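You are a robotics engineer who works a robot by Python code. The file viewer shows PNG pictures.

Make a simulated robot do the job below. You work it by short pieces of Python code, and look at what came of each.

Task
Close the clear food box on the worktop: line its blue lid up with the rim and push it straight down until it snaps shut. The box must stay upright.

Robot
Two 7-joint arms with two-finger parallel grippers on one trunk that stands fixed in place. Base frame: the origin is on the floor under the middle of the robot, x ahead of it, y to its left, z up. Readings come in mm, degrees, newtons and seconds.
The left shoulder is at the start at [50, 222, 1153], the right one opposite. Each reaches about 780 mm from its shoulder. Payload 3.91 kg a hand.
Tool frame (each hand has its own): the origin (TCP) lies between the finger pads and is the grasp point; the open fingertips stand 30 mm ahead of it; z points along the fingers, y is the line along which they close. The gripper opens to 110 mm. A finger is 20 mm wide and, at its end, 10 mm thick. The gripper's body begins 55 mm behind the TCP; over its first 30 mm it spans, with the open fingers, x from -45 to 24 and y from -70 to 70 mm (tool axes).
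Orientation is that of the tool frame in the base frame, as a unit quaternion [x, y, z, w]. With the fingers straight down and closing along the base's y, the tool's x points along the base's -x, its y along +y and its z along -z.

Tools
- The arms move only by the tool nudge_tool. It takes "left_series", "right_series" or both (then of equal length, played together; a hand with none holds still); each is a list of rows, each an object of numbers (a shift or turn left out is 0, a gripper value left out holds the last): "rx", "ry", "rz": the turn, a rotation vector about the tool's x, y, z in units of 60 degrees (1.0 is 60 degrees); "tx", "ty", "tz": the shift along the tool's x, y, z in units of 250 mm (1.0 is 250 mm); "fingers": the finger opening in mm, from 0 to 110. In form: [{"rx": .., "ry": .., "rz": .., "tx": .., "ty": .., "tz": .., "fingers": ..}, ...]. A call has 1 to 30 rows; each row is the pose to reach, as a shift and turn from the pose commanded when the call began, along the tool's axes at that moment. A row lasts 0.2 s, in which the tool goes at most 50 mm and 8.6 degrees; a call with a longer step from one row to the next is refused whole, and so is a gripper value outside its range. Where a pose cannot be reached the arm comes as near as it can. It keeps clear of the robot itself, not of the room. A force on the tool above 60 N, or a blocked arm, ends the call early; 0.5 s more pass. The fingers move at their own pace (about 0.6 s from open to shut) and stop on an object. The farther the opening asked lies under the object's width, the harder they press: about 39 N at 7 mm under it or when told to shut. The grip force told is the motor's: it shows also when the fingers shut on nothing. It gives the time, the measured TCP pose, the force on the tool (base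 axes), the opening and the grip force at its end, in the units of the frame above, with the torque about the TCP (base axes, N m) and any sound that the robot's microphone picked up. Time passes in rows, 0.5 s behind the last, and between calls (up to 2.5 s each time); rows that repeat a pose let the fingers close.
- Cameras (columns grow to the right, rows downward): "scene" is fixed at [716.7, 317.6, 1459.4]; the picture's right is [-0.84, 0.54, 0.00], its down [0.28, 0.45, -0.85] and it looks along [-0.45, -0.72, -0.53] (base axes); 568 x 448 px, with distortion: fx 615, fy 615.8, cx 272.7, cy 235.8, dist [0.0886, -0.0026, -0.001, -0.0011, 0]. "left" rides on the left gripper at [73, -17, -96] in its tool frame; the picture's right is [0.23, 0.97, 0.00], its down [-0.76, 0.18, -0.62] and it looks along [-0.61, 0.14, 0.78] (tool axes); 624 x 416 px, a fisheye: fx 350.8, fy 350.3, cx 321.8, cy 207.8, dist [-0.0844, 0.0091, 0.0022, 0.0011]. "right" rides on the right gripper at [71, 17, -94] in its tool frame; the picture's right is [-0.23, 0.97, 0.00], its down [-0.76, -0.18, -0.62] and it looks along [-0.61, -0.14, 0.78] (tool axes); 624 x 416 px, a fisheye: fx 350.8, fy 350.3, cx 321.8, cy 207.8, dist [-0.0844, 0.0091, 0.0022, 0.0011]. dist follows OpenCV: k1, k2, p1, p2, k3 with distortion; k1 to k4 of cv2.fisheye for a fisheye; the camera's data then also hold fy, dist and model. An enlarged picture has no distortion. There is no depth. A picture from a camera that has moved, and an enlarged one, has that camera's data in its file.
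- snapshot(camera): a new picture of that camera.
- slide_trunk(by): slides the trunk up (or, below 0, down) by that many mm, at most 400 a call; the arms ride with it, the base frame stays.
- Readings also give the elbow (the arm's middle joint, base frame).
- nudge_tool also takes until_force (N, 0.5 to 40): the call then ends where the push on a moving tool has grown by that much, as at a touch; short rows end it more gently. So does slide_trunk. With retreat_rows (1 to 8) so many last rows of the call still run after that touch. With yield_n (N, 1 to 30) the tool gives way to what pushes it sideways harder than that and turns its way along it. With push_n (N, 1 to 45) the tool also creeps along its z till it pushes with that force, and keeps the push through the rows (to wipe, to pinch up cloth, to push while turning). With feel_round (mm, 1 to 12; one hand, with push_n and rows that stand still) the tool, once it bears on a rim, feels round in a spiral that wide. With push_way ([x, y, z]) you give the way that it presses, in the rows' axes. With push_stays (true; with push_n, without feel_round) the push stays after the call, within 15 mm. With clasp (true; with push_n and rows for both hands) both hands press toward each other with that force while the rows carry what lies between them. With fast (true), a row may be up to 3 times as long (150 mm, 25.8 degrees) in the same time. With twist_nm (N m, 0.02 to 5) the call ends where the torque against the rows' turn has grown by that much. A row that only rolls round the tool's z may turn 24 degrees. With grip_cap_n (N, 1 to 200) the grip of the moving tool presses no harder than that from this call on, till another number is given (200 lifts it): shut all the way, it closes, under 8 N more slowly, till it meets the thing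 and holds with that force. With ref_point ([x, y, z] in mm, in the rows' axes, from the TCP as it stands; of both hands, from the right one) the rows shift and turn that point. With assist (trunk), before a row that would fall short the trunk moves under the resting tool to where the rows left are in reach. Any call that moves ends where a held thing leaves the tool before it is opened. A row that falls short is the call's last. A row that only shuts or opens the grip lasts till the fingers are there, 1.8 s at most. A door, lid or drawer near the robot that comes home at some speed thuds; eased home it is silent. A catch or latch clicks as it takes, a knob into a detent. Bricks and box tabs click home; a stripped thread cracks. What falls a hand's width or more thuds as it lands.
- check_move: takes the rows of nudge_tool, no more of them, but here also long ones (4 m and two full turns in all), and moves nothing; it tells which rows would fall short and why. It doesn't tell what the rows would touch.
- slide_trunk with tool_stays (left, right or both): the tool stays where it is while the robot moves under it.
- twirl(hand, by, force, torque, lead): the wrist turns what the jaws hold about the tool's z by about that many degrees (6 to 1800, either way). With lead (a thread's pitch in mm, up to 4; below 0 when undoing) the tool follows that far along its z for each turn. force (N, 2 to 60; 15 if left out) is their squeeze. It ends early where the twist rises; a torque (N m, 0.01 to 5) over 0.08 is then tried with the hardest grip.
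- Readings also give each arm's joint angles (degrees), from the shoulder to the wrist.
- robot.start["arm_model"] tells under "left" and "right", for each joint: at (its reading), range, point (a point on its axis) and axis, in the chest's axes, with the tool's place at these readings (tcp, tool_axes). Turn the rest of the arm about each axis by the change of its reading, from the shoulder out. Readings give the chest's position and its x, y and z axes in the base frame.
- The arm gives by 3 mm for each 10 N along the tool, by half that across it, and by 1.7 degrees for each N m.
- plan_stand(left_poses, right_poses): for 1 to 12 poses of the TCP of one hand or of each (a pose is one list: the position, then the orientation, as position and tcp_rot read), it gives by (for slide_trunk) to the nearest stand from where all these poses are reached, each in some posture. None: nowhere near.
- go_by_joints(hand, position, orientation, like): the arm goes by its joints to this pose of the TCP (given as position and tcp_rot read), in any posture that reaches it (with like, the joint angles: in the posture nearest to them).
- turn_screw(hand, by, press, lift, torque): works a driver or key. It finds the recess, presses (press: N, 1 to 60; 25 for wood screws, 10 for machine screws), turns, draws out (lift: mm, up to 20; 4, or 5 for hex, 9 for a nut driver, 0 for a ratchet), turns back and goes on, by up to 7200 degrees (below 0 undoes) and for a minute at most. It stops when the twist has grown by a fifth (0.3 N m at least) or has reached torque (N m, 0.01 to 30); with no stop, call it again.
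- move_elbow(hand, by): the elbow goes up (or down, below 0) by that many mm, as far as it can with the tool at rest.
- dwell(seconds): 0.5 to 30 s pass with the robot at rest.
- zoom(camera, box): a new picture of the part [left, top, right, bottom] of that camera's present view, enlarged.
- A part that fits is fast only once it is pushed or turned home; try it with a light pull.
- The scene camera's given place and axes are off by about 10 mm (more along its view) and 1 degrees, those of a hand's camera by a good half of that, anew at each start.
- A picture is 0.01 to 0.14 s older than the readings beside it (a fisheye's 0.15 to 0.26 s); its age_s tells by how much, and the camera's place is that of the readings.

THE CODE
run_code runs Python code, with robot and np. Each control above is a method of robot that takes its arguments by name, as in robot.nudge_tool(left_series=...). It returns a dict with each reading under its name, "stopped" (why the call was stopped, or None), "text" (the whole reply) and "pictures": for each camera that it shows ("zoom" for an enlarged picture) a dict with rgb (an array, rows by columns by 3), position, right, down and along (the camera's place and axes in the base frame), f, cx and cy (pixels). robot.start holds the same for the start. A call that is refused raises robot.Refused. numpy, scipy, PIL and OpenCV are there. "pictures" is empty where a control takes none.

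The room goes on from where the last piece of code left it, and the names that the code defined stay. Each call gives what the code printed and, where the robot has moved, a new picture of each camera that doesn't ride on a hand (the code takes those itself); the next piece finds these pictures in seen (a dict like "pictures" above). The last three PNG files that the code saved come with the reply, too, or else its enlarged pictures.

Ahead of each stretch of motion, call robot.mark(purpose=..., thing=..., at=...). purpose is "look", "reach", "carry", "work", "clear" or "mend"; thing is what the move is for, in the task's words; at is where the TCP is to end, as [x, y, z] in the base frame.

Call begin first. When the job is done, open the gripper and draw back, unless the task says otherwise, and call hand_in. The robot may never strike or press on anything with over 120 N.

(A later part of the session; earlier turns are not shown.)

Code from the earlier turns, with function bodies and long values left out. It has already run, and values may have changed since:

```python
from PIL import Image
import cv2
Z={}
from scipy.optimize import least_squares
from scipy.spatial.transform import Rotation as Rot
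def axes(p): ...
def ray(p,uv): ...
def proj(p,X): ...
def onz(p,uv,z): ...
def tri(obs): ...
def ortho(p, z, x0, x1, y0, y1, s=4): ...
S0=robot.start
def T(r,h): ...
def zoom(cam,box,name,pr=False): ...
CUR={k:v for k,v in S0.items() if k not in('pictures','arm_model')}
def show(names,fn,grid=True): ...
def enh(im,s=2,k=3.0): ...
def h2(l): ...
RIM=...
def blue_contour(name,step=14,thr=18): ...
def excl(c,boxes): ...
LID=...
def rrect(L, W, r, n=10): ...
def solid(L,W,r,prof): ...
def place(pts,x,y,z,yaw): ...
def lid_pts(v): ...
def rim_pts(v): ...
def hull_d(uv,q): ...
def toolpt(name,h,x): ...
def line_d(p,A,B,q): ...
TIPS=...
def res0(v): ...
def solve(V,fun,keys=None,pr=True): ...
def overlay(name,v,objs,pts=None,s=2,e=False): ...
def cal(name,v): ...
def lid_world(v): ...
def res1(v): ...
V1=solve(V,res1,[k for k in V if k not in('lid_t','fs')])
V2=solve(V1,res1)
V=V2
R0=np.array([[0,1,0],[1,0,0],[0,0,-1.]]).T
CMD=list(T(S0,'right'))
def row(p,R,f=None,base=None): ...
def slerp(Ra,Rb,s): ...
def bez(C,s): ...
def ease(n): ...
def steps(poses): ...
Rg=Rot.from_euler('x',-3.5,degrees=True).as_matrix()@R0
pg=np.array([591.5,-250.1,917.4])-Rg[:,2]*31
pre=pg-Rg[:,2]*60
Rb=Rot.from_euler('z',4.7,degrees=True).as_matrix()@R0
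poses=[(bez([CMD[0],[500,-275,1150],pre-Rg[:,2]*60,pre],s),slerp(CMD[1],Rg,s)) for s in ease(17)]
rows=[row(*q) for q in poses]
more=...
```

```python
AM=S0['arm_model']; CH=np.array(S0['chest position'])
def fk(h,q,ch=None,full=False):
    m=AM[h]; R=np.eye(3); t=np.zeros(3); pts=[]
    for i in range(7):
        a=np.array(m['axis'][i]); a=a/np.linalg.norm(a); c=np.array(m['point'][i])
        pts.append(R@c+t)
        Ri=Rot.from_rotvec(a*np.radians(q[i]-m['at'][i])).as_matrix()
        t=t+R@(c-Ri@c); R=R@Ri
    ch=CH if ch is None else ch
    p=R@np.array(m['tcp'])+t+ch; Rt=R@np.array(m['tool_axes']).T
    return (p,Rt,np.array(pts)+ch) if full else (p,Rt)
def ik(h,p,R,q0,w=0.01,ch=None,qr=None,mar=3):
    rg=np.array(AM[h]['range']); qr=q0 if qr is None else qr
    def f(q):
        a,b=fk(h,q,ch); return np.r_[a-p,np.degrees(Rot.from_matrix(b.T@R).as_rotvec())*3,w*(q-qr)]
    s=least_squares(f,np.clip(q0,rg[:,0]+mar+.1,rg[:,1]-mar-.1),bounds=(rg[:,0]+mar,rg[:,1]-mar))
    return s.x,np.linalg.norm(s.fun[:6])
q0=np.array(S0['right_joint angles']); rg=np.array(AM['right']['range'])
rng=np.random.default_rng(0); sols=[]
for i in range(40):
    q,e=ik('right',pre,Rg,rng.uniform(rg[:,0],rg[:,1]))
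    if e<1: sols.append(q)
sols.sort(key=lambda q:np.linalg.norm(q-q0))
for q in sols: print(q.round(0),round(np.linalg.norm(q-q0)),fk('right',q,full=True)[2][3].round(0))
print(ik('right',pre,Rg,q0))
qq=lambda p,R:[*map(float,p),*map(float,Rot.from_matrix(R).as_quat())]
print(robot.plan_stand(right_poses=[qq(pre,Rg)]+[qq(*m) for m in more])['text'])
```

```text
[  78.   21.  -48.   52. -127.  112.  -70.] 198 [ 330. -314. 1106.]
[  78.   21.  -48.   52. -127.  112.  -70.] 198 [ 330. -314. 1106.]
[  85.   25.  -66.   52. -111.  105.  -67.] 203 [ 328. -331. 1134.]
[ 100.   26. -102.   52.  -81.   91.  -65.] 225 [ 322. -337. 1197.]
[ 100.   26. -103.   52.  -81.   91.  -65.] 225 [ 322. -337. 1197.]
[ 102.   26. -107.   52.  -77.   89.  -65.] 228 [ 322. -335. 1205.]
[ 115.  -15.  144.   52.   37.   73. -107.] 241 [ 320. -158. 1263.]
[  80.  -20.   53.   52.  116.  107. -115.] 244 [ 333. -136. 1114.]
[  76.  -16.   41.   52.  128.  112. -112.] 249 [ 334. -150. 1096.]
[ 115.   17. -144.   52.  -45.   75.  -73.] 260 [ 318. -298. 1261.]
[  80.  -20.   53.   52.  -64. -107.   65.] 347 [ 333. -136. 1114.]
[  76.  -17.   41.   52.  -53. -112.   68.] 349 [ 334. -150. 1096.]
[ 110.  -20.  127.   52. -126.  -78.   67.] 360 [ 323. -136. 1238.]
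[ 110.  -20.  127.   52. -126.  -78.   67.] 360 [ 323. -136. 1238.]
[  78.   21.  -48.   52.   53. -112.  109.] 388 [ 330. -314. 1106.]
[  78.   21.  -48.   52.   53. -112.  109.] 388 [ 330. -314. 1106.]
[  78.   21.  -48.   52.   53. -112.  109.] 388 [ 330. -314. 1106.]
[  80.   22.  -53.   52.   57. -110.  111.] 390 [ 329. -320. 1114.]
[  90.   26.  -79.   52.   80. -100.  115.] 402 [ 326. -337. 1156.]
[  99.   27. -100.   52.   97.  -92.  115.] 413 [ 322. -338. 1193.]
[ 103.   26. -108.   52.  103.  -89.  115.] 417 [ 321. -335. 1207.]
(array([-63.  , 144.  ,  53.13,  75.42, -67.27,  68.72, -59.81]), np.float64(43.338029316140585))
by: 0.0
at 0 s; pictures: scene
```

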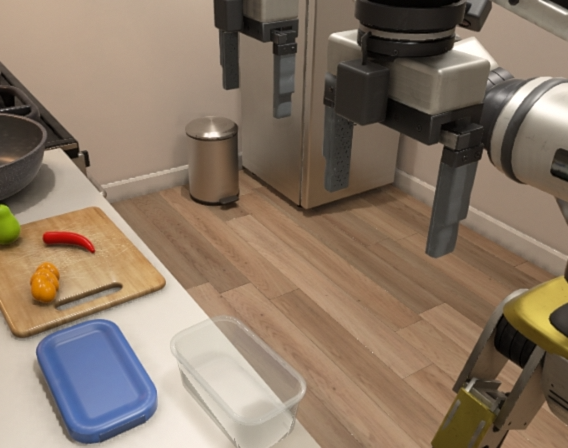

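```python
qt,e=ik('right',pre,Rg,np.array([100,26,-102,52,-81,91,-65.]))
for s in np.linspace(0,1,11):
    p,R,pts=fk('right',q0+(qt-q0)*s,full=True); print(round(s,1),p.round(0),R[:,2].round(2),'elbow',pts[3].round(0),'wrist',pts[5].round(0))
q=qt
for m in more:
    q,e=ik('right',*m,q); print(m[0],q.round(0),round(e,2),fk('right',q,full=True)[2][[3,5]].round(0).tolist())
# any straight-ish Cartesian way that works in the present posture?
for c1 in [[350,-420,1050],[400,-450,1100],[450,-400,1020],[330,-330,1020],[500,-420,1200]]:
    poses=[(bez([CMD[0],c1,pre-Rg[:,2]*60,pre],s),slerp(CMD[1],Rg,s)) for s in ease(17)]
    print(c1,robot.check_move(right_series=[row(*q) for q in poses+more])['text'][:150])
```

```text
0.0 [ 327. -330. 1209.] [ 0.  0. -1.] elbow [  87. -469. 1317.] wrist [ 327. -331. 1399.]
0.1 [ 333. -392. 1193.] [ 0.07  0.16 -0.98] elbow [  61. -495. 1274.] wrist [ 320. -424. 1380.]
0.2 [ 341. -437. 1156.] [ 0.12  0.32 -0.94] elbow [  52. -512. 1225.] wrist [ 319. -497. 1335.]
0.3 [ 358. -458. 1106.] [ 0.14  0.45 -0.88] elbow [  62. -520. 1175.] wrist [ 332. -543. 1274.]
0.4 [ 386. -452. 1052.] [ 0.12  0.55 -0.83] elbow [  88. -517. 1132.] wrist [ 364. -555. 1210.]
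0.5 [ 421. -421. 1006.] [ 0.06  0.6  -0.79] elbow [ 128. -506. 1102.] wrist [ 410. -536. 1157.]
0.6 [ 459. -376.  973.] [-0.02  0.61 -0.8 ] elbow [ 176. -485. 1088.] wrist [ 463. -491. 1124.]
0.7 [ 494. -326.  955.] [-0.1   0.54 -0.84] elbow [ 225. -456. 1092.] wrist [ 512. -429. 1114.]
0.8 [ 526. -283.  953.] [-0.13  0.4  -0.91] elbow [ 269. -421. 1114.] wrist [ 551. -360. 1125.]
0.9 [ 558. -255.  969.] [-0.11  0.2  -0.97] elbow [ 303. -381. 1150.] wrist [ 578. -293. 1154.]
1.0 [ 592. -245. 1008.] [-0.   -0.06 -1.  ] elbow [ 322. -337. 1197.] wrist [ 592. -233. 1198.]
[ 591.5  -248.21  948.34] [  94.   27. -104.   53.  -83.   85.  -65.] 0.0 [[324.0, -340.0, 1169.0], [592.0, -237.0, 1138.0]]
[ 591.5  -248.21 1028.34] [ 102.   26. -102.   51.  -81.   93.  -66.] 0.0 [[321.0, -336.0, 1205.0], [592.0, -237.0, 1218.0]]
[ 471. -136. 1035.] [106.  33. -99.  92. -76.  90. -37.] 0.0 [[301.0, -369.0, 1222.0], [471.0, -136.0, 1225.0]]
[ 471. -136.  990.] [ 102.   34. -101.   94.  -80.   85.  -36.] 0.0 [[304.0, -371.0, 1203.0], [471.0, -136.0, 1180.0]]
[ 471. -136. 1060.] [108.  33. -98.  91. -75.  92. -38.] 0.0 [[299.0, -367.0, 1233.0], [471.0, -136.0, 1250.0]]
[350, -420, 1050] right hand would fall short: row 12, 13, 14, 15, 16, 17, 18, 19, 20, 21, 22 (row 12: joint 1, 2 at its end (1 is at the shoulder); short by 8.0 mm and
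[400, -450, 1100] right hand would fall short: row 12, 13, 14, 15, 16, 17, 18, 19, 20, 21, 22 (row 12: joint 1, 2 at its end (1 is at the shoulder); short by 12.0 mm an
[450, -400, 1020] right hand would fall short: row 12, 13, 14, 15, 16, 17, 18, 19, 20, 21, 22 (row 12: joint 1, 2 at its end (1 is at the shoulder); short by 19.0 mm an
[330, -330, 1020] right hand would fall short: row 12, 13, 14, 15, 16, 17, 18, 19, 20, 21, 22 (row 12: joint 1, 2 at its end (1 is at the shoulder); short by 10.0 mm an
[500, -420, 1200] right hand would fall short: row 11, 12, 13, 14, 15, 16, 17, 18, 19, 20, 21, 22 (row 11: joint 1, 2 at its end (1 is at the shoulder); short by 10.0 m
at 0 s; pictures: scene
```

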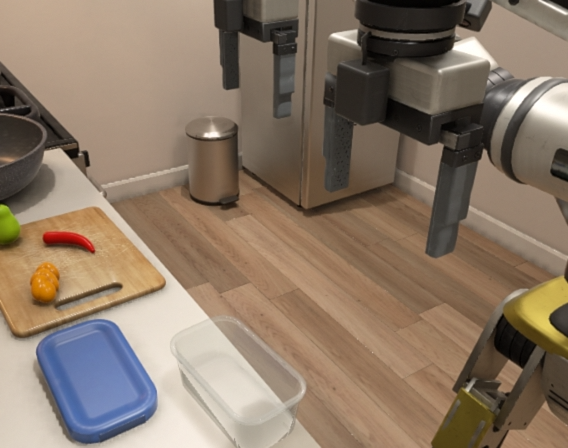

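```python
tips=np.array([[sx*10,sy*66,30] for sx in(-1,1) for sy in(-1,1)])
for tgt in [pg-Rg[:,2]*130,pg-Rg[:,2]*160,np.array([560,-255,1110.]),np.array([520,-265,1130.])]:
  for g in ([100,26,-90,52,-81,91,-65.],[110,26,-110,52,-70,91,-65.],[120,20,-130,52,-55,91,-65.]):
    qt,e=ik('right',tgt,Rg,np.array(g))
    path=[fk('right',q0+(qt-q0)*s,full=True) for s in np.linspace(0,1,41)]
    a=CMD[0];d=(tgt-a)/np.linalg.norm(tgt-a)
    dev=max(np.linalg.norm(np.cross(p-a,d)) for p,_,_ in path)
    low=min(((p+tips@R.T)[k] for p,R,_ in path for k in range(4)),key=lambda x:x[2])
    print(tgt.round(0),qt.round(0),round(e,1),'dev',round(dev),'minz',round(min(p[2] for p,_,_ in path)),'lowest tip',low.round(0),'tilt',round(max(np.degrees(np.arccos(-R[2,2])) for _,R,_ in path[1:])))
```

```text
[ 592. -240. 1078.] [104.  24. -95.  47. -84. 101. -67.] 0.0 dev 191 minz 993 lowest tip [ 420. -367.  958.] tilt 38
[ 592. -240. 1078.] [ 110.   22. -111.   47.  -71.   95.  -68.] 0.0 dev 180 minz 985 lowest tip [ 419. -334.  952.] tilt 44
[ 592. -240. 1078.] [ 116.   19. -129.   47.  -55.   89.  -72.] 0.0 dev 170 minz 973 lowest tip [ 566. -215.  940.] tilt 50
[ 592. -238. 1108.] [107.  21. -94.  43. -84. 104. -69.] 0.0 dev 197 minz 1004 lowest tip [ 416. -380.  967.] tilt 40
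[ 592. -238. 1108.] [ 112.   20. -111.   43.  -70.   98.  -70.] 0.0 dev 187 minz 996 lowest tip [ 415. -348.  961.] tilt 45
[ 592. -238. 1108.] [ 118.   17. -128.   43.  -55.   93.  -73.] 0.0 dev 179 minz 983 lowest tip [ 411. -309.  952.] tilt 51
[ 560. -255. 1110.] [108.  31. -94.  58. -83. 104. -63.] 0.0 dev 173 minz 1031 lowest tip [ 400. -377.  994.] tilt 35
[ 560. -255. 1110.] [ 116.   29. -111.   58.  -70.   97.  -64.] 0.0 dev 163 minz 1025 lowest tip [ 396. -354.  987.] tilt 40
[ 560. -255. 1110.] [ 124.   25. -129.   58.  -56.   90.  -68.] 0.0 dev 152 minz 1015 lowest tip [ 398. -311.  979.] tilt 47
[ 520. -265. 1130.] [111.  39. -92.  71. -81. 107. -57.] 0.0 dev 154 minz 1062 lowest tip [ 367. -392. 1022.] tilt 31
[ 520. -265. 1130.] [ 121.   37. -110.   71.  -70.   99.  -59.] 0.0 dev 144 minz 1058 lowest tip [ 368. -370. 1017.] tilt 36
[ 520. -265. 1130.] [ 131.   32. -130.   71.  -56.   90.  -64.] 0.0 dev 134 minz 1050 lowest tip [ 369. -336. 1008.] tilt 43
at 0 s; pictures: none, as the robot has not moved
```

```python
tgt=np.array([535,-258,1085.])
qt,e=ik('right',tgt,Rg,np.array([106,36,-90,70,-83,100,-58.]))
path=[fk('right',q0+(qt-q0)*s,full=True) for s in np.linspace(0,1,41)]
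print(qt,min(p[2] for p,_,_ in path),min((p+tips@R.T)[:,2].min() for p,R,_ in path))
def upd(r):
    global CUR
    CUR={k:v for k,v in r.items() if k!='pictures'}
    print(r['text']); return r
robot.mark(purpose='reach',thing='blue lid',at=[float(x) for x in tgt])
try:
    r=upd(robot.go_by_joints(hand='right',position=[float(x) for x in tgt],orientation=[float(x) for x in Rot.from_matrix(Rg).as_quat()],like=[float(x) for x in qt]))
    CMD=[tgt,Rg]
    def snap(cam,name):
        p=robot.snapshot(camera=cam)['pictures'][cam]; p['cam']=cam; p['st']=dict(CUR); Z[name]=p; return p
    snap('right','right1')
    Image.fromarray(overlay('right1',V,[])).save('a.png')
except robot.Refused as ex: print('refused',ex)
```

```text
[105.38  37.56 -92.17  70.89 -83.73 102.71 -56.63] 1033.4863326702023 997.6125008745084
t: 4.3
left_position: [402.7, -8.4, 1224.5]
left_tcp_rot: [0.0, 1.0, 0.0, 0.001]
left_wrist_force: [-0.1, -0.3, 0.8]
left_torque: [-0.01, -0.03, 0.01]
left_width: 110.3
left_grip_force: 0.0
left_joint angles: [122.0, 7.5, -83.1, 72.3, -61.7, 108.8, -108.5]
left_elbow: [302.0, 242.0, 1312.1]
right_position: [536.0, -256.8, 1085.7]
right_tcp_rot: [0.707, 0.707, -0.022, 0.023]
right_wrist_force: [-0.5, 0.2, 0.2]
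right_torque: [-0.02, 0.02, -0.01]
right_width: 110.1
right_grip_force: 0.1
right_joint angles: [105.8, 37.4, -93.0, 70.8, -83.3, 102.3, -56.7]
right_elbow: [289.5, -387.3, 1218.8]
trunk travel left (down, up): [-395.0, 88.0]
chest position: [0.3, 0.0, 1152.3]
chest axes: [[1.0, 0.0, 0.0], [0.0, 1.0, -0.0001], [0.0, 0.0001, 1.0]]
at 4 s; pictures: scene, a.png
```

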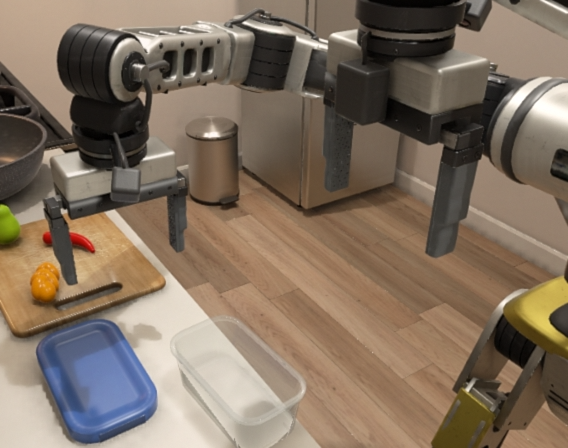

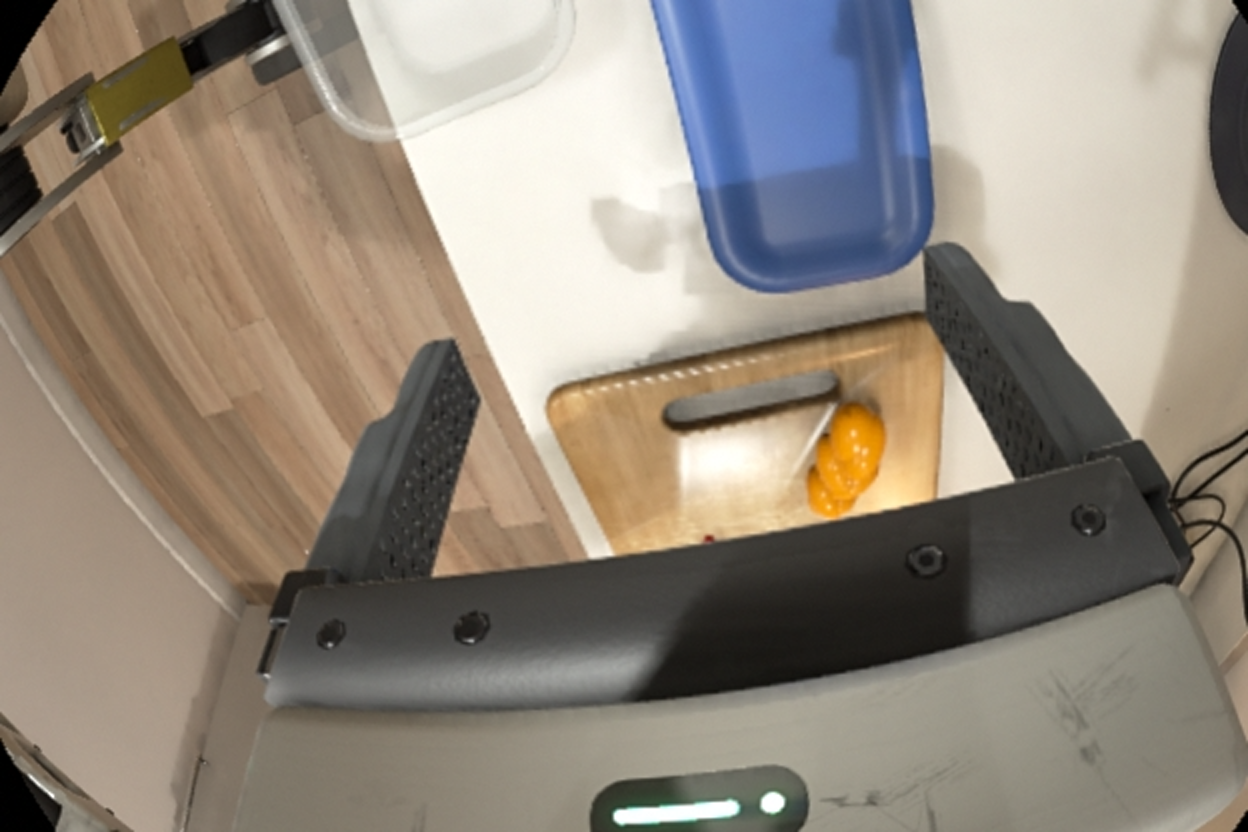

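```python
zoom('right',[315,0,475,155],'r_lid1')
zoom('right',[130,0,300,100],'r_box1')
zoom('scene',[45,220,205,300],'s_rf1')
zoom('right',[330,245,380,295],'r_pep1')
snap('left','left1')
B=place(rim_pts(V),*V['rim_p']); L=lid_world(V)
Image.fromarray(overlay('r_lid1',V,[L])).save('a.png')
Image.fromarray(overlay('r_box1',V,[B],e=True)).save('b.png')
tp=lambda n:[proj(cal(n,V),toolpt(n,'right',[sx*V['fw'][0],sy*V['fw'][2],30]))[0] for sy in(-1,1) for sx in(-1,1)]
print(np.array(tp('s_rf1'))*2)
Image.fromarray(overlay('s_rf1',V,[],tp('s_rf1'))).save('c.png')
```

```text
[[882.75 334.15]
 [934.99 396.29]
 [193.36 543.61]
 [235.65 615.01]]
at 4 s; pictures: a.png, b.png, c.png
```

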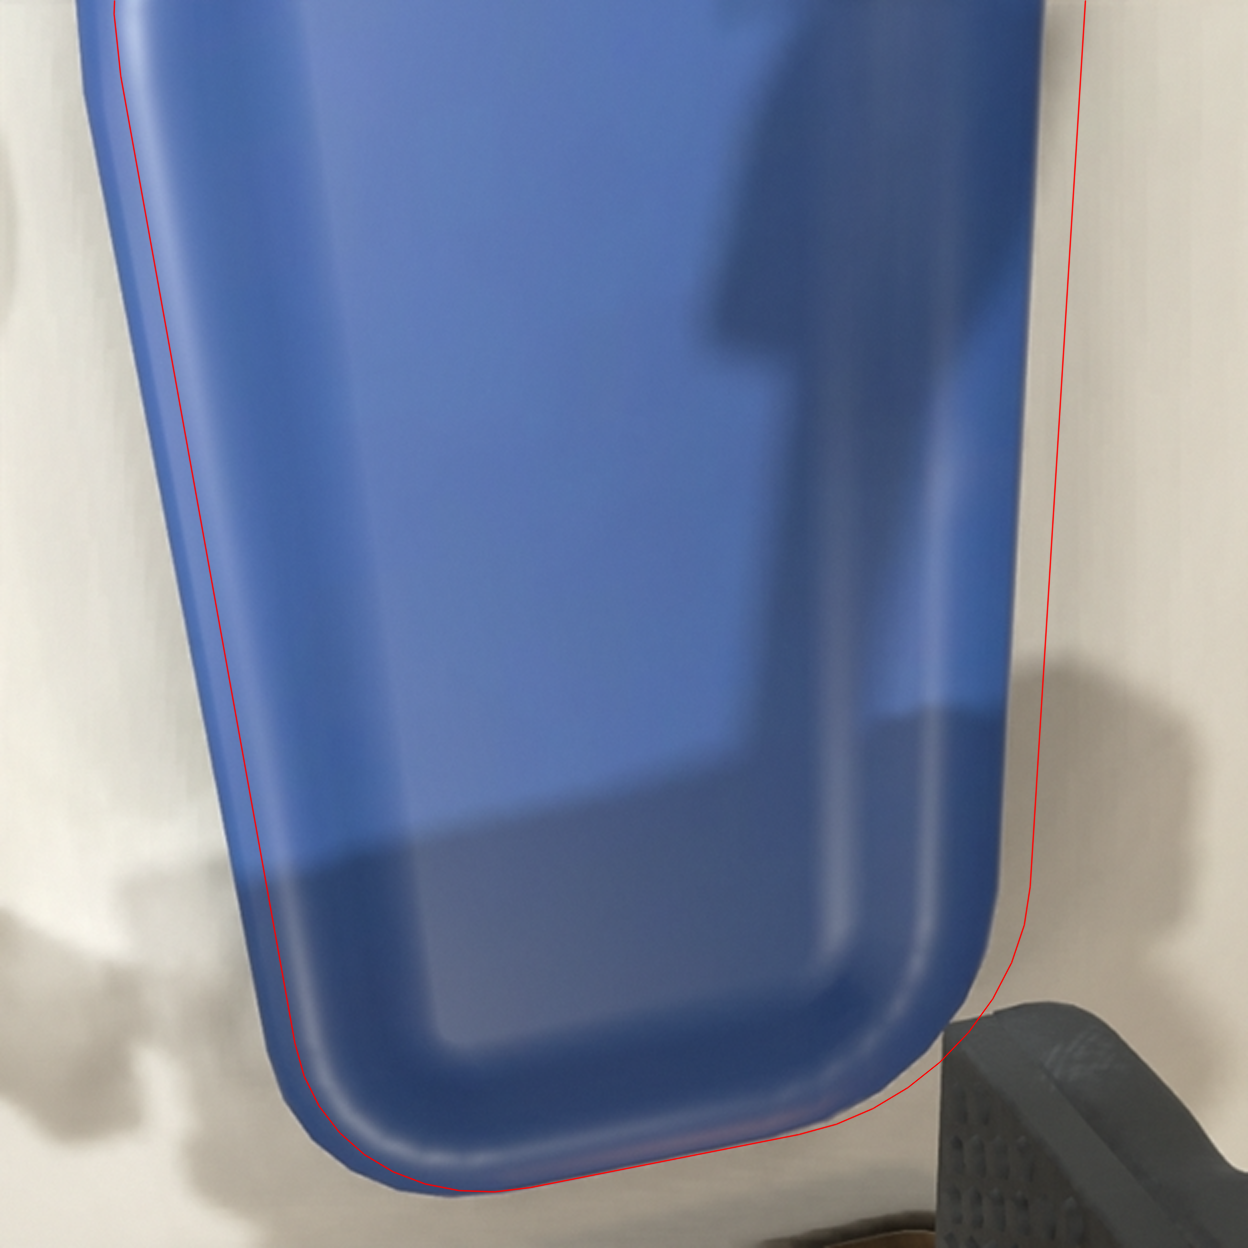

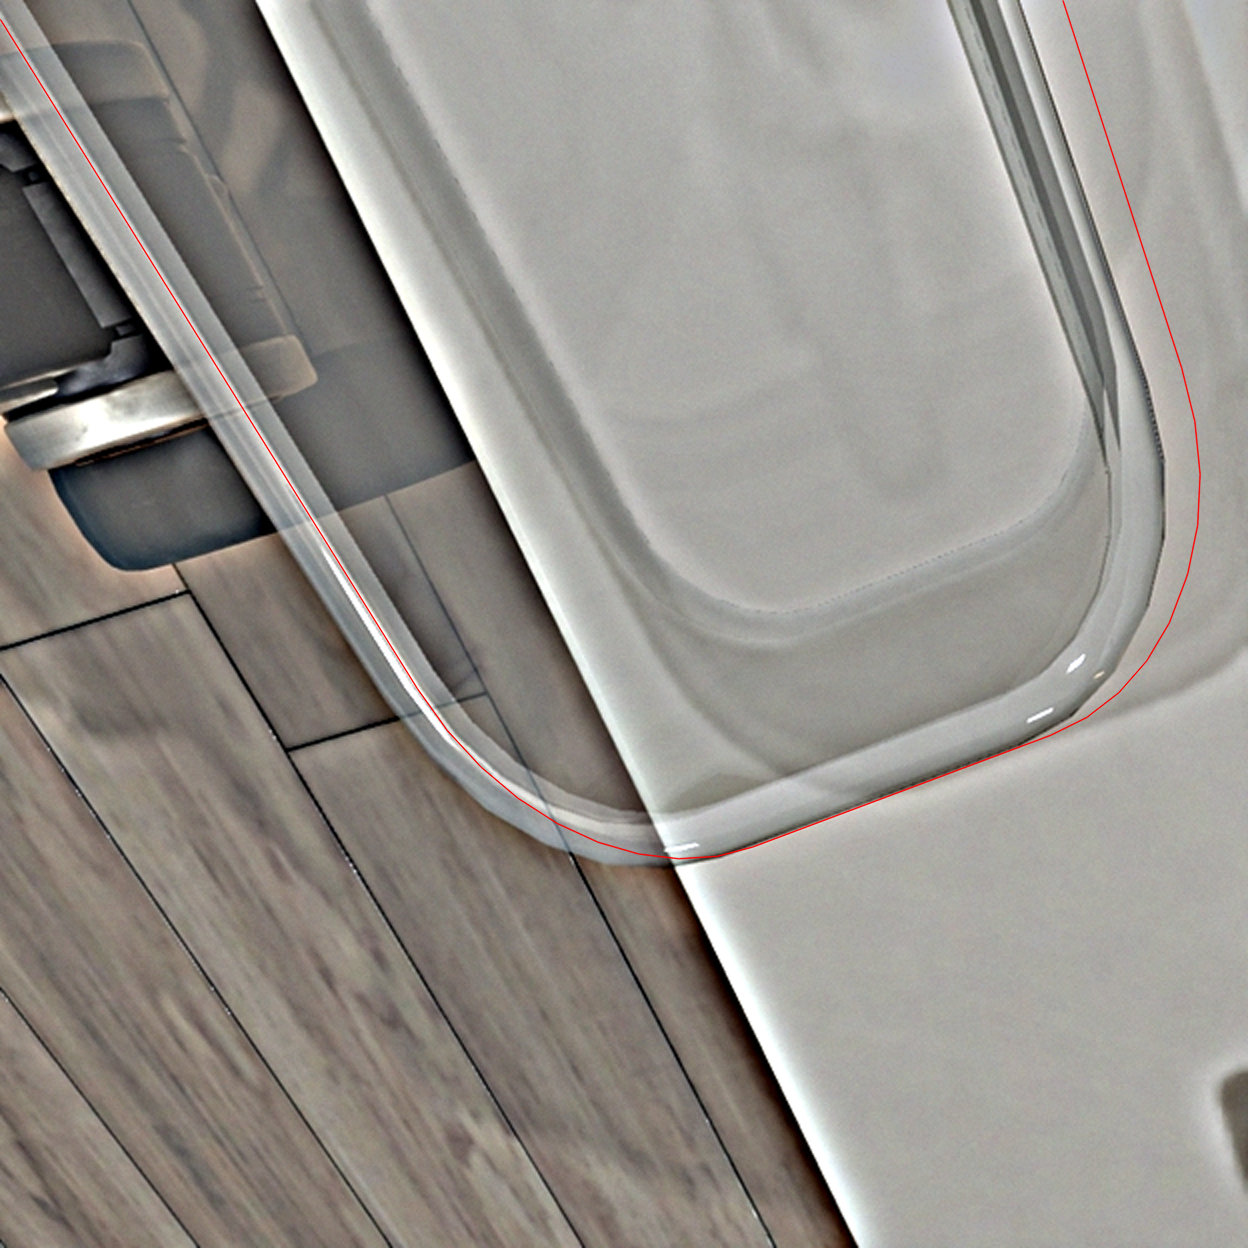

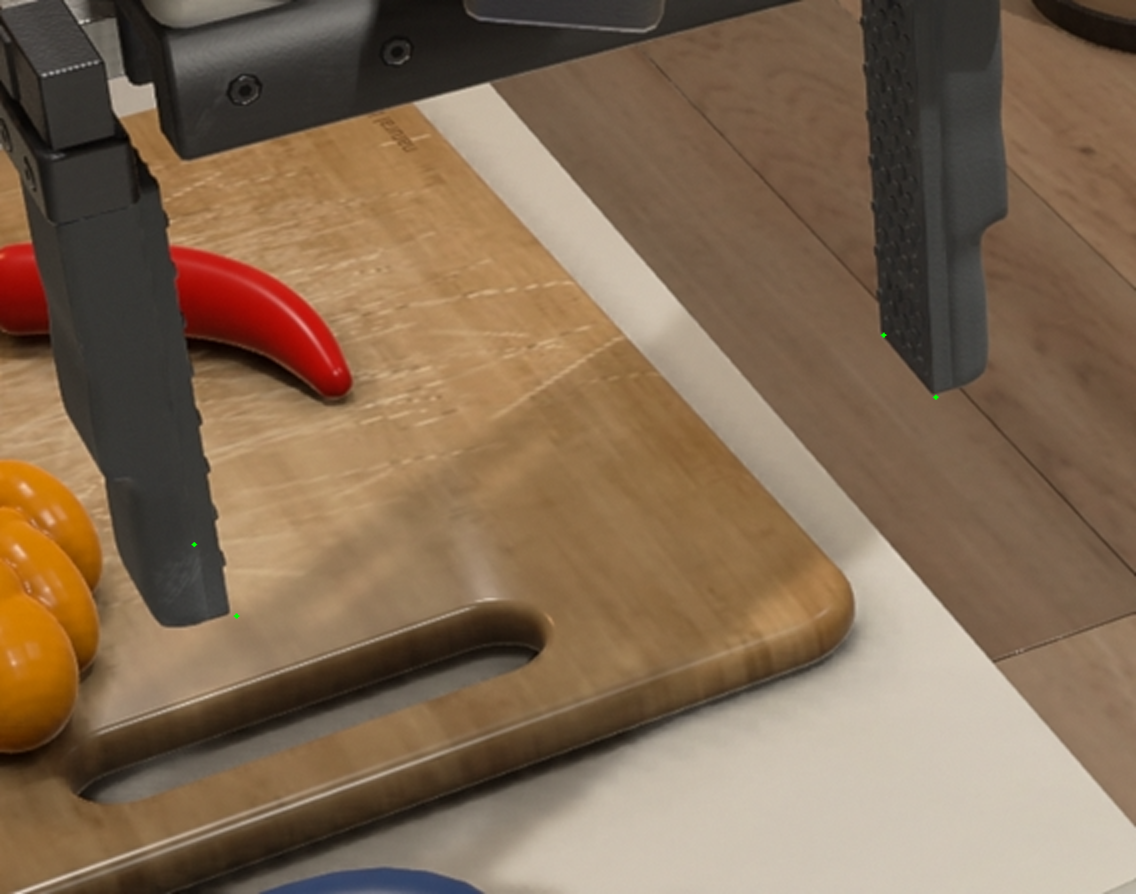

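```python
def rrect(L,W,r,n=7):
    pts=[]
    for i,(sx,sy) in enumerate([(1,1),(-1,1),(-1,-1),(1,-1)]):
        a=np.linspace(0,np.pi/2,n)+i*np.pi/2
        pts.append(np.c_[sx*(W/2-r)+r*np.cos(a),sy*(L/2-r)+r*np.sin(a)])
    return np.vstack(pts)
def solid(L,W,r,prof):
    return np.vstack([np.c_[rrect(L-2*i,W-2*i,r-i),np.full(28,z)] for i,z in prof])
def lid_pts(v):
    L,W,r,h=v['lid_s']; i0,i2,h2_=v['lid_q']
    return solid(L,W,r,[(i0,0),(0,h),(i2,h+h2_)])
V['lid_q']=np.array([0.,3,2.5]); V['lid_s'][3]=14; V['lid_s'][:2]+=1; V['lid_e']=np.array([3.])
def TT(st,h,v):
    p,R=T(st,h); k='dp_%s_%.1f'%(h,st['t'])
    if k in v: p=p+v[k][:3]; R=Rot.from_rotvec(np.radians(v[k][3:])).as_matrix()@R
    return p,R
def cal(name,v):
    p=Z[name] if isinstance(name,str) else name
    q=dict(p); d=v[p['cam']]; c=p['position']; A=axes(p); R=np.eye(3)
    if p['cam']!='scene':
        p0,Rr=T(p['st'],p['cam']); p1,R=TT(p['st'],p['cam'],v); D=R@Rr.T
        c=p1+D@(c-p0); A=D@A
    q['position']=c+R@d[:3]
    q['right'],q['down'],q['along']=(Rot.from_rotvec(R@np.radians(d[3:])).as_matrix()@A).T
    k=1+v['fs'][['scene','left','right'].index(p['cam'])]/100
    q['f']=p['f']*k; q['fy']=p.get('fy',p['f'])*k
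    return q
VC=V
def toolpt(name,h,x):
    p,R=TT(Z[name]['st'],h,VC); return p+np.array(x,float)@R.T
LID['r_lid1']=excl(blue_contour('r_lid1',step=22),[(460,495,624,624)])
RIM['r_box1']=h2([(30,140),(150,331),(265,513),(390,707),(432,762),(485,808),(545,843),(608,863),(668,867),(725,857),(870,803),(1030,742),(1080,712),(1120,667),(1149,608),(1164,540),(1165,465),(1151,392),(1090,205),(1024,10)])
TIPS+= [('s_rf1','right',-1,-1,h2((881,331))),('s_rf1','right',1,-1,h2((933,394))),('s_rf1','right',1,1,h2((229,613)))]
for k in ['dp_right_0.0','dp_left_0.0','dp_right_4.3']: V[k]=np.zeros(6)
def res2(v):
    global VC; VC=v
    R=res1(v); R['fs']=v['fs']/0.4
    x,z,a,b=v['scr']
    R['scr1']=np.concatenate([(proj(cal('s_rf1',v),toolpt('s_rf1','right',X))[0]-h2(uv))/1.5 for X,uv in [([x,a,z],(245,89)),([x,b,z],(397,51))]])
    ex,es=v['edge'];zt=v['zt'][0]
    R['edge']=np.r_[R['edge']/2,line_d(cal('r_box1',v),[ex,-50,zt],[ex+es,-250,zt],h2([(257,0),(858,1246)]))/6]
    R['dp']=np.concatenate([v[k]/[.5,.5,.5,.15,.15,.15] for k in v if k.startswith('dp_')])
    return R
V=solve(V,res2,[k for k in V if k!='lid_e']); VC=V
```

```text
scene [ -9.33 -16.33 -26.65  -0.44   1.04  -0.15] +- [1.9  2.17 1.93 0.11 0.12 0.13]
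left [ 4.24  6.02 -2.94 -0.01  0.51  0.47] +- [0.51 0.26 0.65 0.07 0.15 0.1 ]
right [  9.17  -8.78 -12.73   0.49   0.32   0.23] +- [0.54 0.22 0.68 0.06 0.13 0.09]
fw [ 9.67 30.01 55.47] +- [0.09 0.3  0.2 ]
scr [ 23.45 -63.86  45.18  24.77] +- [0.61 0.63 0.47 0.27]
cor [ 23.03 -73.83  54.08] +- [0.62 0.59 0.58]
lid_p [ 589.24 -249.81   -0.13] +- [0.72 0.54 0.13]
lid_s [169.88  97.53  29.67  16.33] +- [0.66 0.34 0.42 0.51]
zt [912.51] +- [1.91]
rim_p [ 469.42 -136.22  974.72    4.64] +- [0.53 0.45 0.72 0.13]
rim_s [162.3   89.91  25.98   4.48] +- [0.41 0.3  0.29 0.41]
edge [424.73  -0.24] +- [1.14 1.13]
pep [ 506.92 -502.84  928.06] +- [1.12 1.54 1.62]
hand [423.82 -75.63 807.7 ] +- [1.16 1.   2.57]
fs [ 0.18 -0.28 -0.28] +- [0.37 0.27 0.27]
lid_z [917.62] +- [0.96]
lid_t [-3.55 -0.48] +- [0.14 0.28]
lid_q [1.45 1.59 1.01] +- [0.23 0.   0.  ]
dp_right_0.0 [-0.21  0.14 -0.03  0.01  0.04 -0.04] +- [0.46 0.46 0.42 0.09 0.12 0.1 ]
dp_left_0.0 [-0.04 -0.32  0.08 -0.06  0.15  0.16] +- [0.45 0.51 0.44 0.11 0.14 0.13]
dp_right_4.3 [ 0.28  0.2  -0.02 -0.07 -0.52 -0.13] +- [0.48 0.44 0.44 0.13 0.17 0.11]
{'tips': 0.68, 'scr': 0.24, 'fedge': 0.21, 'lids_lid': 0.36, 'lidr_lid': 0.17, 'lidl_both': 0.32, 'lidr_lid1': 0.2, 'rims_box': 0.68, 'riml_box': 0.8, 'rimr_box': 0.53, 'rimr_box1': 0.54, 'edge': 0.76, 'pep': 0.44, 'hand': 0.19, 'prior': 1.12, 'fs': 0.62, 'scr1': 0.3, 'dp': 0.96}
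at 4 s; pictures: none, as the robot has not moved
```

```python
pg=np.array([588.7,-249.8,917.6])-Rg[:,2]*31
pre=pg-Rg[:,2]*32
poses=[(bez([CMD[0],[570,-250,1060],pre-Rg[:,2]*45,pre],s),Rg) for s in ease(8)]
print(steps(poses))
more=[(pg,Rg),(pg+[0,0,80],Rg),(np.array([470,-136,1035.]),Rb),(np.array([470,-136,990.]),Rb),(np.array([470,-136,1060.]),Rb)]
ck=robot.check_move(right_series=[row(*q) for q in poses+more])['text'];print(ck)
ck=robot.check_move(right_series=[row(*q) for q in poses+more[:2]])['text'];print(ck)
def move(poses,f=None,**kw):
    global CMD
    fs=f if isinstance(f,(list,np.ndarray)) else [f]*len(poses)
    r=upd(robot.nudge_tool(right_series=[row(p,R,g) for (p,R),g in zip(poses,fs)],**kw))
    CMD=[np.array(poses[-1][0]),poses[-1][1]] if r['stopped'] is None and 'push_n' not in kw else list(T(r,'right'))
    return r
if 'short' not in ck:
    robot.mark(purpose='reach',thing='blue lid',at=[float(x) for x in pre])
    r=move(poses)
    snap('right','right2')
    zoom('scene',[20,295,180,448],'s_lid2')
    L=lid_world(V)
    Image.fromarray(overlay('right2',V,[],proj(cal('right2',V),L[28:56]))).save('a.png')
    Image.fromarray(overlay('s_lid2',V,[L],tp('s_lid2'))).save('b.png')
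```

```text
(np.float64(21.85656797545054), np.float64(0.0))
every row is in reach
every row is in reach
t: 6.4
left_position: [402.8, -8.4, 1224.4]
left_tcp_rot: [0.0, 1.0, 0.0, 0.001]
left_wrist_force: [-0.5, 0.0, 0.2]
left_torque: [-0.01, 0.01, -0.02]
left_width: 110.3
left_grip_force: 0.0
left_joint angles: [122.0, 7.5, -83.1, 72.3, -61.7, 108.8, -108.5]
left_elbow: [302.0, 242.0, 1312.1]
right_position: [588.4, -245.3, 979.3]
right_tcp_rot: [0.707, 0.707, -0.022, 0.023]
right_wrist_force: [-0.1, 0.7, 0.5]
right_torque: [0.02, 0.0, 0.02]
right_width: 110.1
right_grip_force: 0.0
right_joint angles: [94.2, 27.8, -95.4, 54.4, -88.2, 90.9, -63.6]
right_elbow: [321.8, -340.1, 1173.6]
right joints allow a turn about the tool's z of: [230.0, -100.0]
trunk travel left (down, up): [-395.0, 88.0]
chest position: [0.3, -0.1, 1152.3]
chest axes: [[1.0, 0.0, 0.0], [0.0, 1.0, 0.0], [0.0, 0.0, 1.0]]
at 6 s; pictures: scene, a.png, b.png
```

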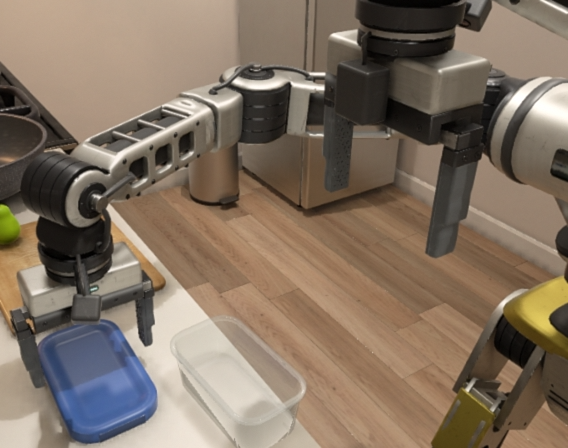

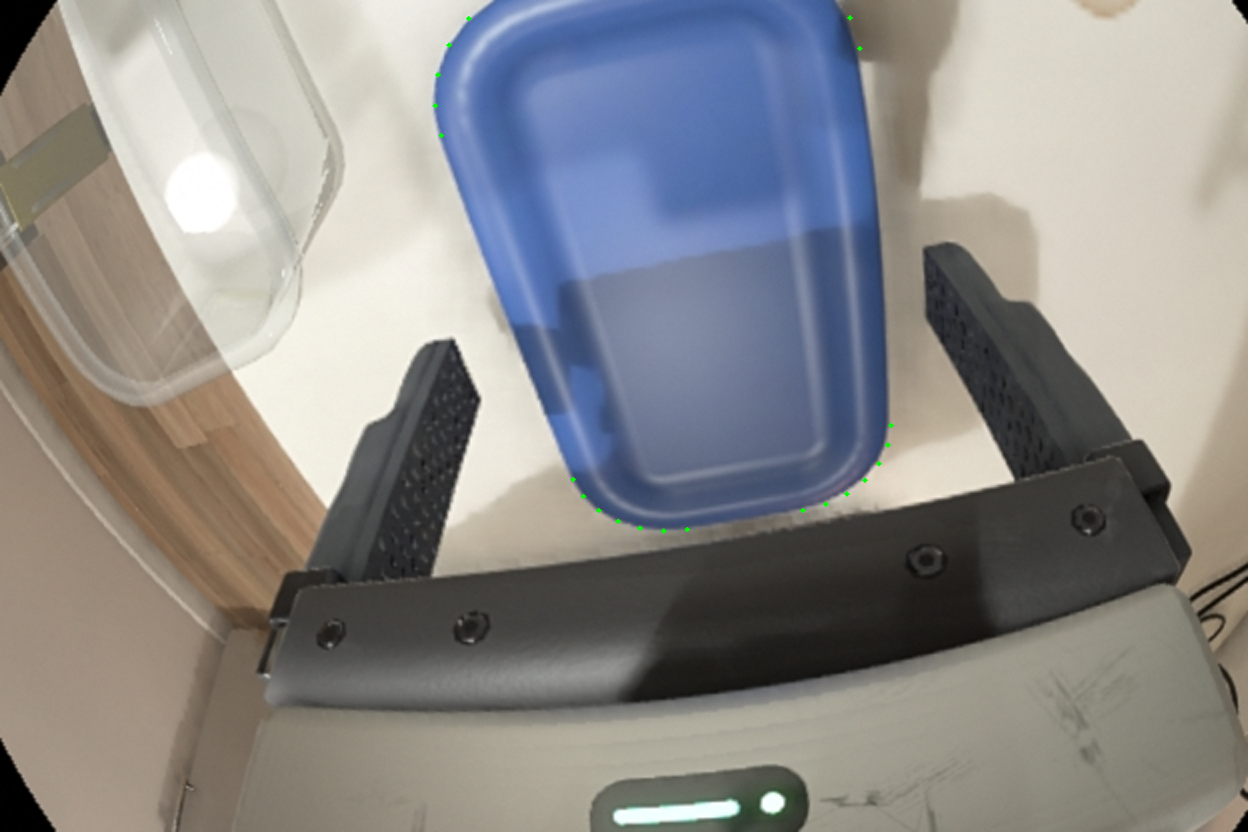

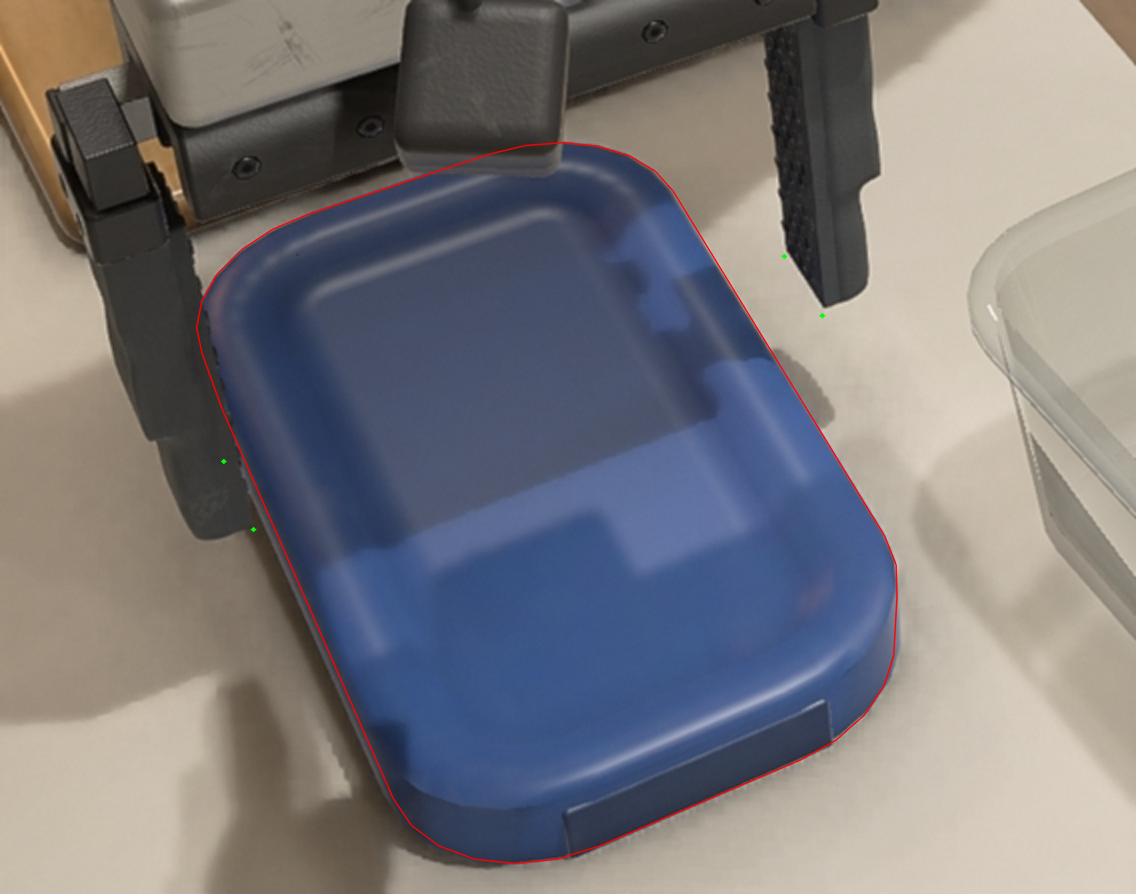

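```python
zoom('right',[205,0,460,275],'r_lid2')
LID['r_lid2']=blue_contour('r_lid2',step=25)
LID['s_lid']=excl(LID['s_lid'],[(0,160,195,408)])
LID['s_lid2']=h2([(262,527),(320,660),(378,790),(900,630)])
TIPS+=[('s_lid2','right',-1,-1,h2((787,253))),('s_lid2','right',1,-1,h2((825,308)))]
V['dp_right_6.4']=np.zeros(6)
SCR=[('s_lid2',1,0,(247,167)),('s_lid2',1,1,(371,127)),('s_lid2',-1,1,(655,32))]
def res3(v):
    R=res2(v); x,z,a,b=v['scr']
    R['scr2']=np.concatenate([(proj(cal(n,v),toolpt(n,'right',[x,s*(a,b)[i],z]))[0]-h2(uv))/1.5 for n,s,i,uv in SCR])
    R['lq']=(v['lid_q']-[0,4,2.5])/[1,1,1]
    return R
V['lid_q']=np.array([0.5,4,2.5])
V=solve(V,res3,[k for k in V if k!='lid_e']); VC=V
Image.fromarray(overlay('r_lid2',V,[lid_world(V)],LID['r_lid2'])).save('a.png')
p,R=TT(CUR,'right',V)
Rl=Rot.from_euler('z',V['lid_p'][2],degrees=True).as_matrix()@Rot.from_rotvec(np.radians([*V['lid_t'],0])).as_matrix()
print('lid in tool',R.T@(np.r_[V['lid_p'][:2],V['lid_z']]-p),np.degrees(Rot.from_matrix(R.T@Rl@R0).as_rotvec()))
```

```text
scene [ -8.43 -15.94 -27.43  -0.47   1.18  -0.15] +- [1.78 2.1  1.81 0.1  0.1  0.12]
left [ 4.3   5.94 -3.25 -0.02  0.55  0.47] +- [0.48 0.22 0.6  0.07 0.14 0.09]
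right [  9.28  -8.74 -13.1    0.48   0.36   0.23] +- [0.5  0.19 0.62 0.06 0.12 0.08]
fw [ 9.69 30.01 55.6 ] +- [0.09 0.3  0.19]
scr [ 23.27 -63.96  45.42  24.91] +- [0.52 0.58 0.35 0.2 ]
cor [ 22.87 -74.    54.35] +- [0.57 0.56 0.51]
lid_p [ 588.95 -249.83   -0.03] +- [0.43 0.43 0.12]
lid_s [169.94  97.63  30.12  14.67] +- [0.53 0.27 0.32 0.5 ]
zt [912.42] +- [1.85]
rim_p [ 469.08 -136.17  974.57    4.62] +- [0.37 0.38 0.61 0.12]
rim_s [162.39  90.    26.     4.46] +- [0.37 0.26 0.29 0.4 ]
edge [424.3  -0.3] +- [1.06 1.12]
pep [ 506.43 -503.05  927.87] +- [0.98 1.44 1.5 ]
hand [423.37 -75.44 807.2 ] +- [1.02 0.95 2.46]
fs [ 0.2  -0.3  -0.27] +- [0.38 0.27 0.26]
lid_z [919.12] +- [0.82]
lid_t [-3.41 -0.18] +- [0.13 0.22]
lid_q [-0.   4.   2.5] +- [0.27 1.   1.  ]
dp_right_0.0 [-0.29  0.   -0.   -0.01  0.06 -0.05] +- [0.47 0.44 0.41 0.09 0.11 0.09]
dp_left_0.0 [ 0.05 -0.27  0.05 -0.04  0.17  0.1 ] +- [0.44 0.47 0.43 0.11 0.14 0.12]
dp_right_4.3 [ 0.16  0.2  -0.32 -0.16 -0.45 -0.08] +- [0.35 0.37 0.36 0.13 0.12 0.09]
dp_right_6.4 [ 0.08  0.09  0.3   0.04 -0.12  0.01] +- [0.39 0.38 0.43 0.12 0.14 0.11]
{'tips': 0.71, 'scr': 0.24, 'fedge': 0.29, 'lids_lid': 0.38, 'lidr_lid': 0.14, 'lidl_both': 0.26, 'lidr_lid1': 0.24, 'lidr_lid2': 0.44, 'lids_lid2': 0.79, 'rims_box': 0.71, 'riml_box': 0.82, 'rimr_box': 0.53, 'rimr_box1': 0.5, 'edge': 0.77, 'pep': 0.38, 'hand': 0.19, 'prior': 1.16, 'fs': 0.65, 'scr1': 0.33, 'dp': 0.78, 'scr2': 0.62, 'lq': 0.0}
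lid in tool [-0.8   0.26 60.66] [0.02 0.2  0.04]
at 6 s; pictures: a.png
```

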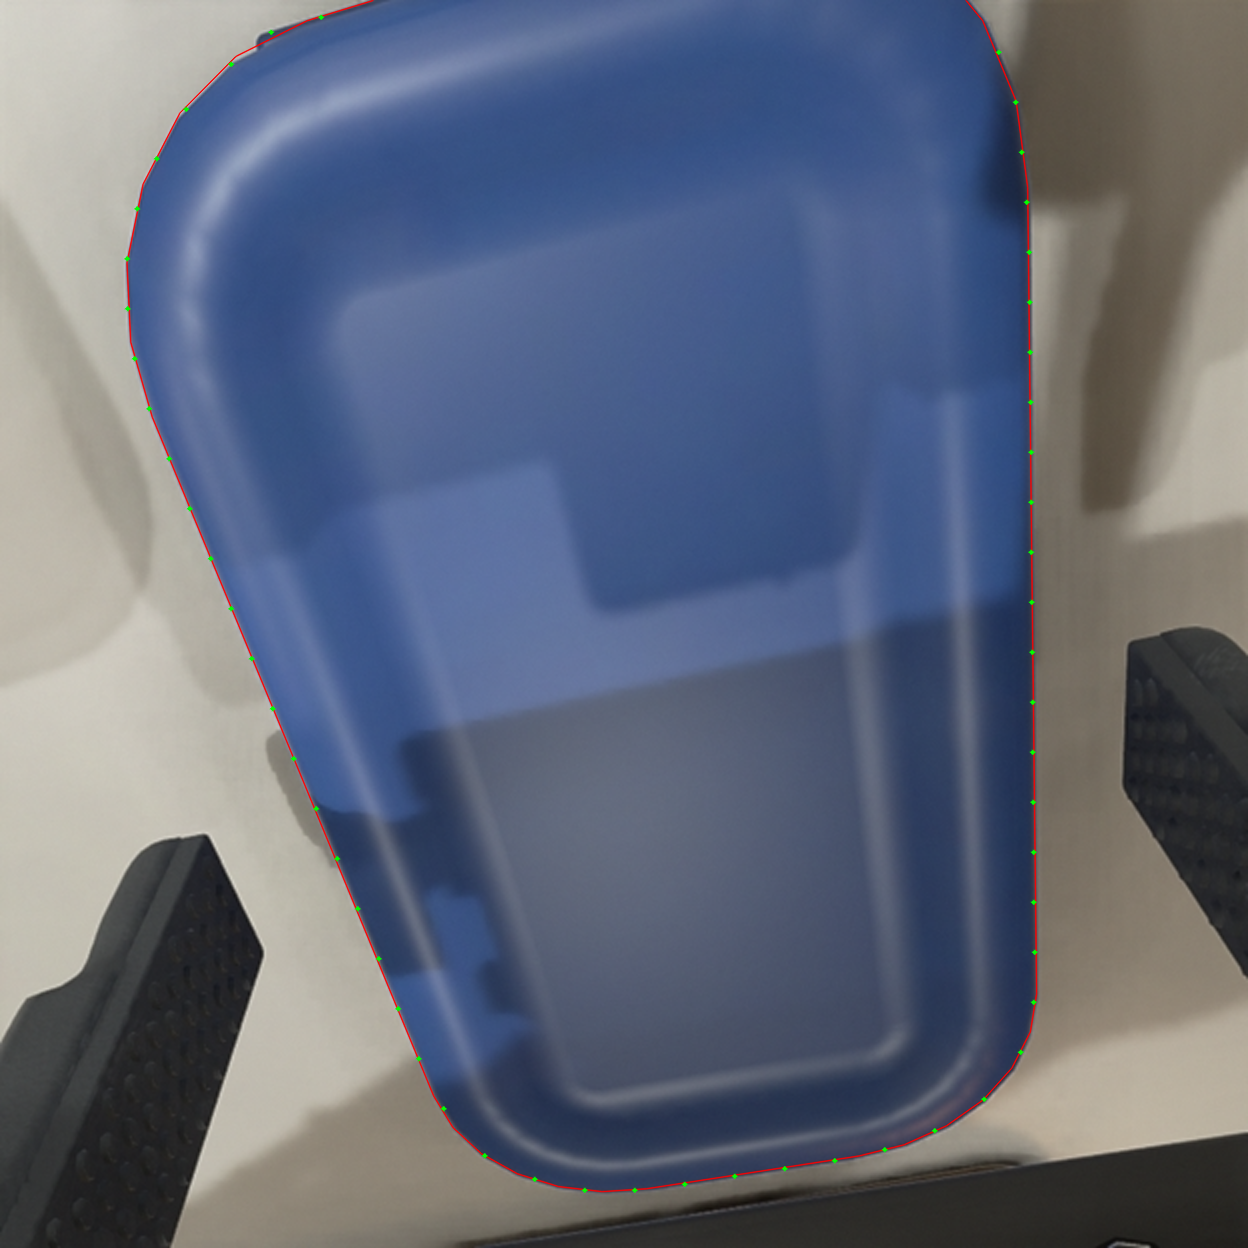

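```python
pg=CMD[0]+Rg@np.array([-0.7,0.2,31.0])
robot.mark(purpose='reach',thing='blue lid',at=[float(x) for x in pg])
p0=CMD[0]
poses=[(p0+(pg-p0)*s,Rg) for s in ease(4)]+[(pg,Rg)]*2
r=move(poses,[110]*4+[88,88])
snap('right','right3')
zoom('right',[170,0,500,290],'r_lid3')
zoom('scene',[20,295,180,448],'s_lid3')
Image.fromarray(overlay('r_lid3',V,[lid_world(V)])).save('a.png')
Image.fromarray(overlay('s_lid3',V,[lid_world(V)])).save('b.png')
```

```text
t: 8.1
left_position: [402.8, -8.4, 1224.4]
left_tcp_rot: [0.0, 1.0, 0.0, 0.001]
left_wrist_force: [-0.5, 0.5, -0.7]
left_mean force: [-0.18, -0.03, -0.01]
left_torque: [0.02, 0.0, -0.02]
left_width: 110.3
left_grip_force: 0.0
left_joint angles: [122.0, 7.5, -83.1, 72.3, -61.7, 108.8, -108.5]
left_elbow: [302.0, 242.0, 1312.1]
right_position: [590.1, -247.4, 949.4]
right_tcp_rot: [0.706, 0.707, -0.021, 0.022]
right_wrist_force: [0.3, 0.3, 1.0]
right_mean force: [0.23, 0.28, -0.07]
right_torque: [-0.02, -0.02, -0.02]
right_width: 96.9
right_grip_force: 34.2
right_joint angles: [91.3, 28.0, -96.0, 54.2, -89.1, 87.8, -63.9]
right_elbow: [323.3, -344.8, 1155.7]
right joints allow a turn about the tool's z of: [230.0, -100.0]
trunk travel left (down, up): [-395.0, 88.0]
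chest position: [0.3, -0.1, 1152.3]
chest axes: [[1.0, 0.0, 0.0], [0.0, 1.0, 0.0], [0.0, 0.0, 1.0]]
at 8 s; pictures: scene, a.png, b.png
```

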